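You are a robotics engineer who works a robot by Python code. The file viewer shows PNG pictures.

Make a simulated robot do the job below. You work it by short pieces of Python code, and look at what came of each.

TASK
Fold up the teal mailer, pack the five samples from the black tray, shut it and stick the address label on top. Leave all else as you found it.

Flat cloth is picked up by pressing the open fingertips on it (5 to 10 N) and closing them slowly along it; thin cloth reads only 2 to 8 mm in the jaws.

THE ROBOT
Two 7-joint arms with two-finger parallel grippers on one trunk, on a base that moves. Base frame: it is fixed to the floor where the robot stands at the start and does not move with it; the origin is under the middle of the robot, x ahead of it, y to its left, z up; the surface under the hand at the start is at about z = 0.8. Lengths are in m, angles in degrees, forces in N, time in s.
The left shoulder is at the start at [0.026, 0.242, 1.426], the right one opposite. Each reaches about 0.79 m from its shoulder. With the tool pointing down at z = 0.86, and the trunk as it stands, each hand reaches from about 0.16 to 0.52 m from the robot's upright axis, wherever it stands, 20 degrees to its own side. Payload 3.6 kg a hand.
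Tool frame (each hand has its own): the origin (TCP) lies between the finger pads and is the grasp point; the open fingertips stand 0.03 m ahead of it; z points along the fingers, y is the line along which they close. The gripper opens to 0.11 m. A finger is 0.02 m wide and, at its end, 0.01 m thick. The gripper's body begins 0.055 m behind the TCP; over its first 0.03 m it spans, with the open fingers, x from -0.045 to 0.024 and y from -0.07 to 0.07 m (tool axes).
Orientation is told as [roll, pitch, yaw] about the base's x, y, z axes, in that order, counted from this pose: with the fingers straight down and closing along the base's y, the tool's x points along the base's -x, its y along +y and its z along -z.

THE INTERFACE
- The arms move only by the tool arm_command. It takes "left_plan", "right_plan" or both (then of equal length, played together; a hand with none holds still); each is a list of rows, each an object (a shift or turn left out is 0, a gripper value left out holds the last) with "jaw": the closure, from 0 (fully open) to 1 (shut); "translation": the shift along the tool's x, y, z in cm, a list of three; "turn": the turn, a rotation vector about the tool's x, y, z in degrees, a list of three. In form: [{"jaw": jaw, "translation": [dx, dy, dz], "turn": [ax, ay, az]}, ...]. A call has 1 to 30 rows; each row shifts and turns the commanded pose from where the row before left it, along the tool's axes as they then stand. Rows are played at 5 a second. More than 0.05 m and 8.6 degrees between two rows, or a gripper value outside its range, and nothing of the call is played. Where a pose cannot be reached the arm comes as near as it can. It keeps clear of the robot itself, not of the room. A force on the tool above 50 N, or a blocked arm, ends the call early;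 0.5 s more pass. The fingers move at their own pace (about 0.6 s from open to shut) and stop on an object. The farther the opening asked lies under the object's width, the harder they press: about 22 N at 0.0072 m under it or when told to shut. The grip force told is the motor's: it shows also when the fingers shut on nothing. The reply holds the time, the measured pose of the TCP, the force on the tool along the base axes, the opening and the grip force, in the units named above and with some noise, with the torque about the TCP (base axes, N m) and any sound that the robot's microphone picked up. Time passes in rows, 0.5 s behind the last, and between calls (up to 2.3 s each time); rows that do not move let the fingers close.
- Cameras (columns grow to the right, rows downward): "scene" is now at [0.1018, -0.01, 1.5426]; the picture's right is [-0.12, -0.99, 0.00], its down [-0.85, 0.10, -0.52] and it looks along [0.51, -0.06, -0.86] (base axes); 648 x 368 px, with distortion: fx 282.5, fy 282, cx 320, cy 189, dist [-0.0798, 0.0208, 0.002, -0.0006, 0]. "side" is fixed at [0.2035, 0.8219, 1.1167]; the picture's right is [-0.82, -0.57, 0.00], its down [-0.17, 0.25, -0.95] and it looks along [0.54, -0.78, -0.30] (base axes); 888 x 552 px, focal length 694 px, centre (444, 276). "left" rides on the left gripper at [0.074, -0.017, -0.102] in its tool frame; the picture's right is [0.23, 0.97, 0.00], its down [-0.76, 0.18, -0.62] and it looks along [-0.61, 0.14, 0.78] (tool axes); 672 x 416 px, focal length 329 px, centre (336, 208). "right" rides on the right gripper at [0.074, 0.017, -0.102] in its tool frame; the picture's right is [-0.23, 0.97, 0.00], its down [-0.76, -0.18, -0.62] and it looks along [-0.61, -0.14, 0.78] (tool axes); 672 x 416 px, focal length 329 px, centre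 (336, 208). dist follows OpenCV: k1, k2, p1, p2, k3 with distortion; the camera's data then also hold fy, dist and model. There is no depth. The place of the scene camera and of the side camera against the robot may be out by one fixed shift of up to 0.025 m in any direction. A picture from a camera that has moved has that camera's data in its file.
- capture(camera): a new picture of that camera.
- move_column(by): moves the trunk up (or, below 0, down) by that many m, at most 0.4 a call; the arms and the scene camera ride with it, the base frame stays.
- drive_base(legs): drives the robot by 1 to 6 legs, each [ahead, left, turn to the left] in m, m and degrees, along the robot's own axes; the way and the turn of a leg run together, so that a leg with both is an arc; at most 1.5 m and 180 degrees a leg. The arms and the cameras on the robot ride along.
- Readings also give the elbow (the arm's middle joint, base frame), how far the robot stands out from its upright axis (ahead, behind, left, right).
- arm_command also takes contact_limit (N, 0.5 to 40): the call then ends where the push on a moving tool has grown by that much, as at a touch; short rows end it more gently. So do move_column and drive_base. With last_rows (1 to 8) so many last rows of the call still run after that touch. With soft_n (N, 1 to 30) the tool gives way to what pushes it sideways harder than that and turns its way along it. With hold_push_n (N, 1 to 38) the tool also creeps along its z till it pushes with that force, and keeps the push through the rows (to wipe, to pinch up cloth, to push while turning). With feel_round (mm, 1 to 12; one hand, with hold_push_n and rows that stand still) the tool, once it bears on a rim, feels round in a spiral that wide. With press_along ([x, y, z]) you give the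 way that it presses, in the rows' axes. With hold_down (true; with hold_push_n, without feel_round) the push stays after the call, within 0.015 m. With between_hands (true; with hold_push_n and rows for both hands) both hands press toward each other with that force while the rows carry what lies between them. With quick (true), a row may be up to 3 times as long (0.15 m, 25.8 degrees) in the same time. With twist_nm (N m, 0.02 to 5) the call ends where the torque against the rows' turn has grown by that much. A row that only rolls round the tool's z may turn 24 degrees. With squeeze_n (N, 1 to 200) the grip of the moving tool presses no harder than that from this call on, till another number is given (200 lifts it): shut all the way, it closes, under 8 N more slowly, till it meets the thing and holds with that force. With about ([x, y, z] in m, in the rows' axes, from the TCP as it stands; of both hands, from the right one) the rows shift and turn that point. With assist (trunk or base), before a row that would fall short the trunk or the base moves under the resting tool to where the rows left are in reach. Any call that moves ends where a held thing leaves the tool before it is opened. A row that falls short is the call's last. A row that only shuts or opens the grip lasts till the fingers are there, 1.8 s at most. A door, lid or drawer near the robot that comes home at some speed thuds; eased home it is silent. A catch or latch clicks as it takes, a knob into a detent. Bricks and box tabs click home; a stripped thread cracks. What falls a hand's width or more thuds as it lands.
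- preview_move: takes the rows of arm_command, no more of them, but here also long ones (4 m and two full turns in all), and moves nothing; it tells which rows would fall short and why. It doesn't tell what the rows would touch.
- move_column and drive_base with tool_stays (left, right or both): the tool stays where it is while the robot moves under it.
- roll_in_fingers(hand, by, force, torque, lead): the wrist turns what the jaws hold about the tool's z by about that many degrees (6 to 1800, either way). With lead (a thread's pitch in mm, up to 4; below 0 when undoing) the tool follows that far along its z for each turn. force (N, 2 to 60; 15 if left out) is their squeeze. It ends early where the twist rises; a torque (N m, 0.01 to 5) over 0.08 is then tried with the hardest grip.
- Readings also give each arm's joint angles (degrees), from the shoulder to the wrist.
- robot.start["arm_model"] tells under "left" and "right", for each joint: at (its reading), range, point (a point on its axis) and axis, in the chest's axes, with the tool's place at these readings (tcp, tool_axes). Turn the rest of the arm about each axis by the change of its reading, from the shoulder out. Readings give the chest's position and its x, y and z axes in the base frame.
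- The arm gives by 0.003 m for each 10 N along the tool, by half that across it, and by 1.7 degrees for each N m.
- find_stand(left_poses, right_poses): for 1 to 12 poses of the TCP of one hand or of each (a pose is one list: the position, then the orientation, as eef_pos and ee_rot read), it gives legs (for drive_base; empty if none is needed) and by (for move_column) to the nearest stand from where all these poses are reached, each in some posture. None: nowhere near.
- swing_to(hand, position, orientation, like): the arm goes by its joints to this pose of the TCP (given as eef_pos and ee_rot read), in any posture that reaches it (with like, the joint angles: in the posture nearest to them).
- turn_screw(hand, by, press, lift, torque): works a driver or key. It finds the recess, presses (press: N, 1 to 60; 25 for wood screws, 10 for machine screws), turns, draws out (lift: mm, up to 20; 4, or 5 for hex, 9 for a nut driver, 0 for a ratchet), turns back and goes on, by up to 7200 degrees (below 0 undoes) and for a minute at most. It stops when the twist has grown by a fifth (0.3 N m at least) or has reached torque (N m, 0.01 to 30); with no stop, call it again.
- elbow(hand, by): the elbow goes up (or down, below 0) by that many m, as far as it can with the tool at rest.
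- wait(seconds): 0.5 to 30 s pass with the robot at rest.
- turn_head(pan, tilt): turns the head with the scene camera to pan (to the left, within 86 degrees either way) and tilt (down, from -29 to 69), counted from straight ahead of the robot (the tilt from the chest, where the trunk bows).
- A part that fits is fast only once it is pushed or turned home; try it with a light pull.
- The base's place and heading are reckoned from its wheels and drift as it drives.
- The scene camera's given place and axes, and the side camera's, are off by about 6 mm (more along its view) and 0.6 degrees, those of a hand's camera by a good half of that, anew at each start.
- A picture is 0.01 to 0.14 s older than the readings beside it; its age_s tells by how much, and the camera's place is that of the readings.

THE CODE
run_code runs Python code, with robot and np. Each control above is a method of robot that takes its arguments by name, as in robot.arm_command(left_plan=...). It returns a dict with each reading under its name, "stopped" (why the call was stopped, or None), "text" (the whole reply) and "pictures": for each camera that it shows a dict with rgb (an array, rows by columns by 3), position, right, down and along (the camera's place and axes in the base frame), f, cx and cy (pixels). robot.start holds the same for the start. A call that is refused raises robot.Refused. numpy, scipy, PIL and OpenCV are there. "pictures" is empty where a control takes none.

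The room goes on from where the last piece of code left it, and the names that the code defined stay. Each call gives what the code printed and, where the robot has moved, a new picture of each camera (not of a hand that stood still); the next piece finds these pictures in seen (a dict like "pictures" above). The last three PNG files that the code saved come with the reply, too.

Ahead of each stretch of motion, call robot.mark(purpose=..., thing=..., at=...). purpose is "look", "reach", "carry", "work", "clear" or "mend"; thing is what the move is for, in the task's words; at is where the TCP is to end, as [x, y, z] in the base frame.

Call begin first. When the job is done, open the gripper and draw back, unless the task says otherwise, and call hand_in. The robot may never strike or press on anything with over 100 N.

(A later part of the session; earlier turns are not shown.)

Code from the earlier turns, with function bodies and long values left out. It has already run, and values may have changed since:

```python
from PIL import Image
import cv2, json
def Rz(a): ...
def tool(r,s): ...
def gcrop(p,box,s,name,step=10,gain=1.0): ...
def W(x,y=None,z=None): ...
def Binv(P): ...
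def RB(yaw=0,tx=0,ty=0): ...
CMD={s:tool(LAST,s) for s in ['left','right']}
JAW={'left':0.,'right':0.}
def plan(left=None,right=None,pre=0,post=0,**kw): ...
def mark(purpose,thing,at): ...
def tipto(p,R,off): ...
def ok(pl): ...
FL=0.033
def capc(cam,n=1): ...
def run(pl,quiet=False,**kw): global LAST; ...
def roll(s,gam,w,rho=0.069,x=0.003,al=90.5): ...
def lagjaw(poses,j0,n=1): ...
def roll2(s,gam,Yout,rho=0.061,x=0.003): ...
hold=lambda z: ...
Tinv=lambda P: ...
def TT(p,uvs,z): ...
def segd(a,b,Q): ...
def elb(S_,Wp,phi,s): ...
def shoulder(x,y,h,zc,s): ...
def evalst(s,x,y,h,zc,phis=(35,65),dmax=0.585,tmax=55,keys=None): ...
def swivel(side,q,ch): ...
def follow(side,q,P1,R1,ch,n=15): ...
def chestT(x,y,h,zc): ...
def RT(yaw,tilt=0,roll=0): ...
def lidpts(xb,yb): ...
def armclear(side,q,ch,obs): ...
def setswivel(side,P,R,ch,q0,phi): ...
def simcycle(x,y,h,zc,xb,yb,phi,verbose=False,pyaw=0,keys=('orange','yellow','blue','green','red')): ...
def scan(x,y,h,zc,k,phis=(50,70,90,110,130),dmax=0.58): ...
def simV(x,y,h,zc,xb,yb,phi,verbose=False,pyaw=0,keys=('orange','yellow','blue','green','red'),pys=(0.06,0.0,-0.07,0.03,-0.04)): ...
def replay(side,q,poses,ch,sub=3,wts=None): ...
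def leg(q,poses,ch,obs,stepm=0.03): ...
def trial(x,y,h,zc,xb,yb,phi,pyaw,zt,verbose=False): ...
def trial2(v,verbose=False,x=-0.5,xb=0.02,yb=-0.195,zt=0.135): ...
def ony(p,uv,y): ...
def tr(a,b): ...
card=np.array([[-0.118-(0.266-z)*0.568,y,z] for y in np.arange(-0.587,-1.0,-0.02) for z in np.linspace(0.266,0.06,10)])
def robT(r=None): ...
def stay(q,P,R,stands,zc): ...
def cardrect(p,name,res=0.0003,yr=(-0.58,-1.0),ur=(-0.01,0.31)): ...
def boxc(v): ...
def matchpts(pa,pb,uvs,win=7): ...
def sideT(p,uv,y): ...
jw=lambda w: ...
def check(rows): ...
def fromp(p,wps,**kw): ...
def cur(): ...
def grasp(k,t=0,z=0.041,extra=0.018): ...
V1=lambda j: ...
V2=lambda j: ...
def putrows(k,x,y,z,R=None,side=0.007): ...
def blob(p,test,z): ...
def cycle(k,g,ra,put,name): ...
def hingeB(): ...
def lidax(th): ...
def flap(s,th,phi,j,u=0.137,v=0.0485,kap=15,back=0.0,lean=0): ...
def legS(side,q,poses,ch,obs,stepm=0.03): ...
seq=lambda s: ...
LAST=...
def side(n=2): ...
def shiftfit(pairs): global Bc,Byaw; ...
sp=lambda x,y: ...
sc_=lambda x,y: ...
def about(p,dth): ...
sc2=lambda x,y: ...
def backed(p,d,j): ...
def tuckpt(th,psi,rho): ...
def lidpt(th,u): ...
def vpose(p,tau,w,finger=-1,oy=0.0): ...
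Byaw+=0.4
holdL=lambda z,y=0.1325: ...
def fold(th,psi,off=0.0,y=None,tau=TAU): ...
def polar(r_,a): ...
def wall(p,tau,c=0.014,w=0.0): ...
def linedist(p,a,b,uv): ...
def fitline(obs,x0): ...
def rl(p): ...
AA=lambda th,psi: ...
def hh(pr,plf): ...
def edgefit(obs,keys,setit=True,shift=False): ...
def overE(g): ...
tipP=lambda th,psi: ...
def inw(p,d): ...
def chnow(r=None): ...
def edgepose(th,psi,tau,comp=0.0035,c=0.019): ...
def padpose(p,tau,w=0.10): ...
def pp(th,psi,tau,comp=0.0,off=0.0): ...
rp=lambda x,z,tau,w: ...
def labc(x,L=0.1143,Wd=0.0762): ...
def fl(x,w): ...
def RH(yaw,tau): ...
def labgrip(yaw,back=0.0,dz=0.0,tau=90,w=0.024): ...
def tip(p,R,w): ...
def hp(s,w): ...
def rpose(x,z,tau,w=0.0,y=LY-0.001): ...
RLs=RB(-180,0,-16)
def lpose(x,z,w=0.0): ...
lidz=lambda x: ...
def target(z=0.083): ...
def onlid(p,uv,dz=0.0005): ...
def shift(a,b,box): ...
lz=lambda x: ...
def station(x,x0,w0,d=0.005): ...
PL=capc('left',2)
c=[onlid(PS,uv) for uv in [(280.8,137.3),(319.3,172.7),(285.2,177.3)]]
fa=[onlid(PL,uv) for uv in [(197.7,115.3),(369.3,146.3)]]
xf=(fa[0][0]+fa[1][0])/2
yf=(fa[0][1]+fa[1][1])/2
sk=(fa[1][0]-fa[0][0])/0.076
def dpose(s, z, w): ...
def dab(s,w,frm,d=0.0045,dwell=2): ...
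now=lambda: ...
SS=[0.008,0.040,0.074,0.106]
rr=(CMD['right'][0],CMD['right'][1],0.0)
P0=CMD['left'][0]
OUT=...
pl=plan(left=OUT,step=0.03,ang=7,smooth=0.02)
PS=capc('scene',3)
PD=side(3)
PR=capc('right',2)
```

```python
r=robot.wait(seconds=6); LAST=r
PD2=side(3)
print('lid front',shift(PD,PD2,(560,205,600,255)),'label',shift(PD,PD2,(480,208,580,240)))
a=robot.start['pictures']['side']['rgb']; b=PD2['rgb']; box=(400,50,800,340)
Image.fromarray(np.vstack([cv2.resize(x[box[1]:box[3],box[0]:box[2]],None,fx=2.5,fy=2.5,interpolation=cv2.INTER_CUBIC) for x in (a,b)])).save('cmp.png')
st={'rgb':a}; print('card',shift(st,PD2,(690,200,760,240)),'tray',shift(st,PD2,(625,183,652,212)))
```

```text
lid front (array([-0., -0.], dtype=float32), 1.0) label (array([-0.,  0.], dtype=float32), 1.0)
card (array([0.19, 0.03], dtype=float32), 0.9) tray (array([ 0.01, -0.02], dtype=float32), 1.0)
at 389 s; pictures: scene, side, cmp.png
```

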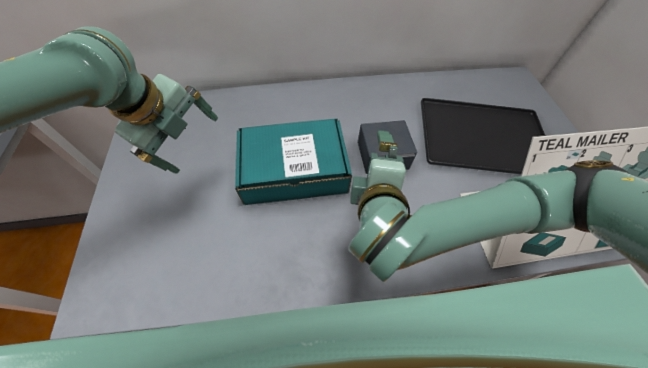

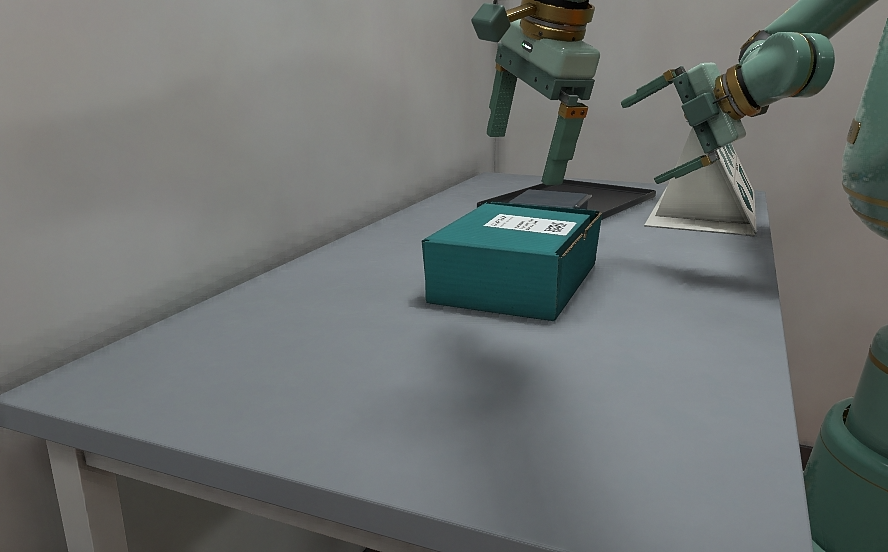

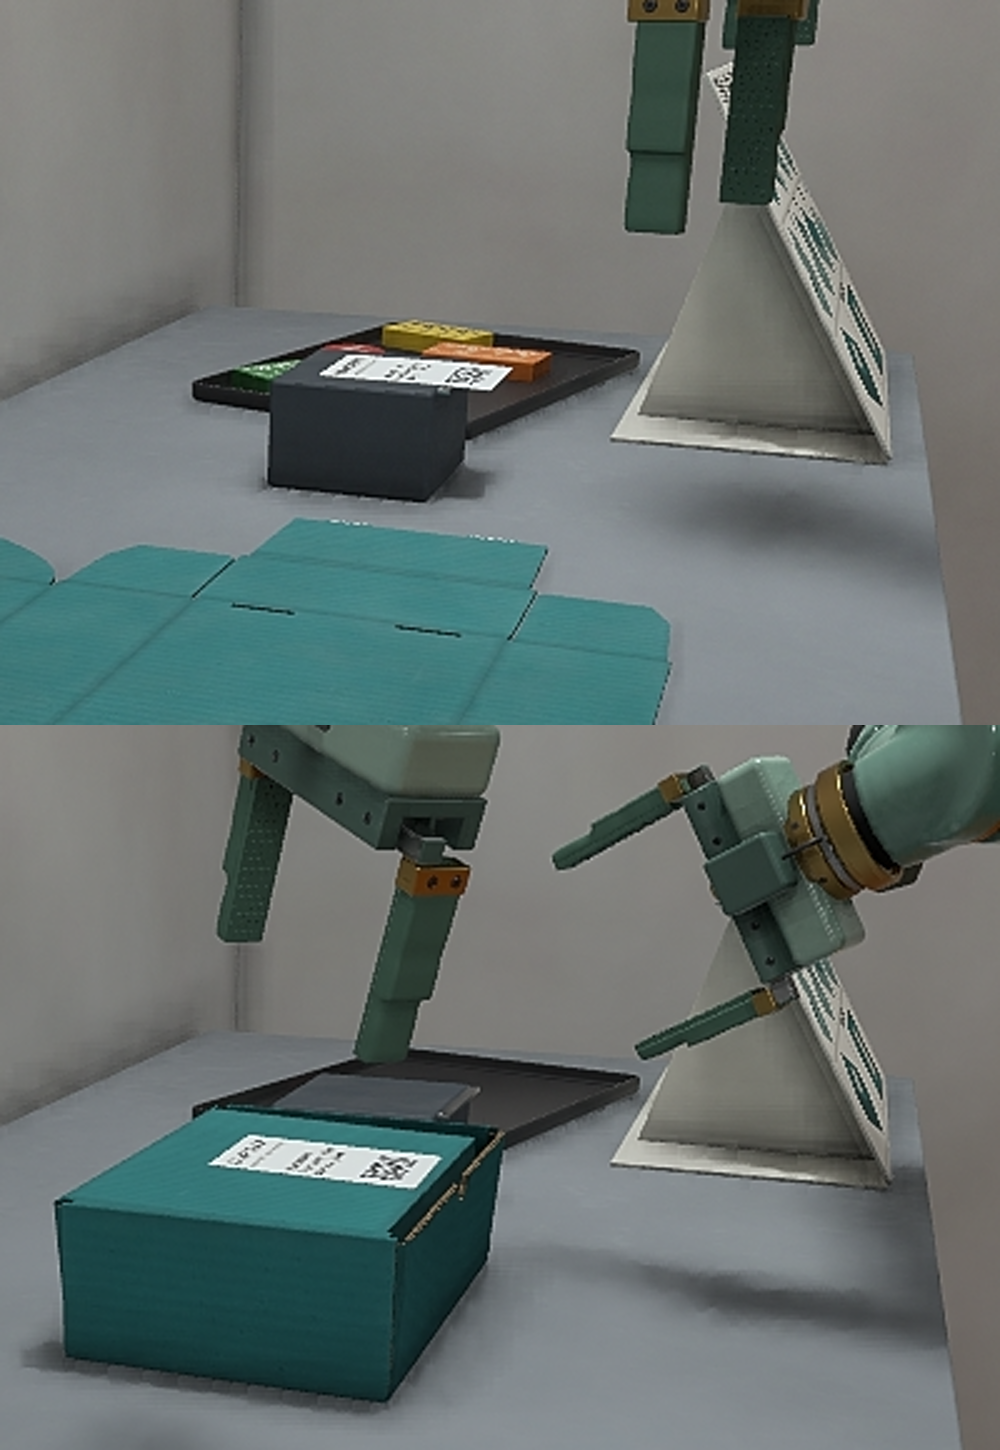

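Request:
hand_in()

```text
Handed in.
```

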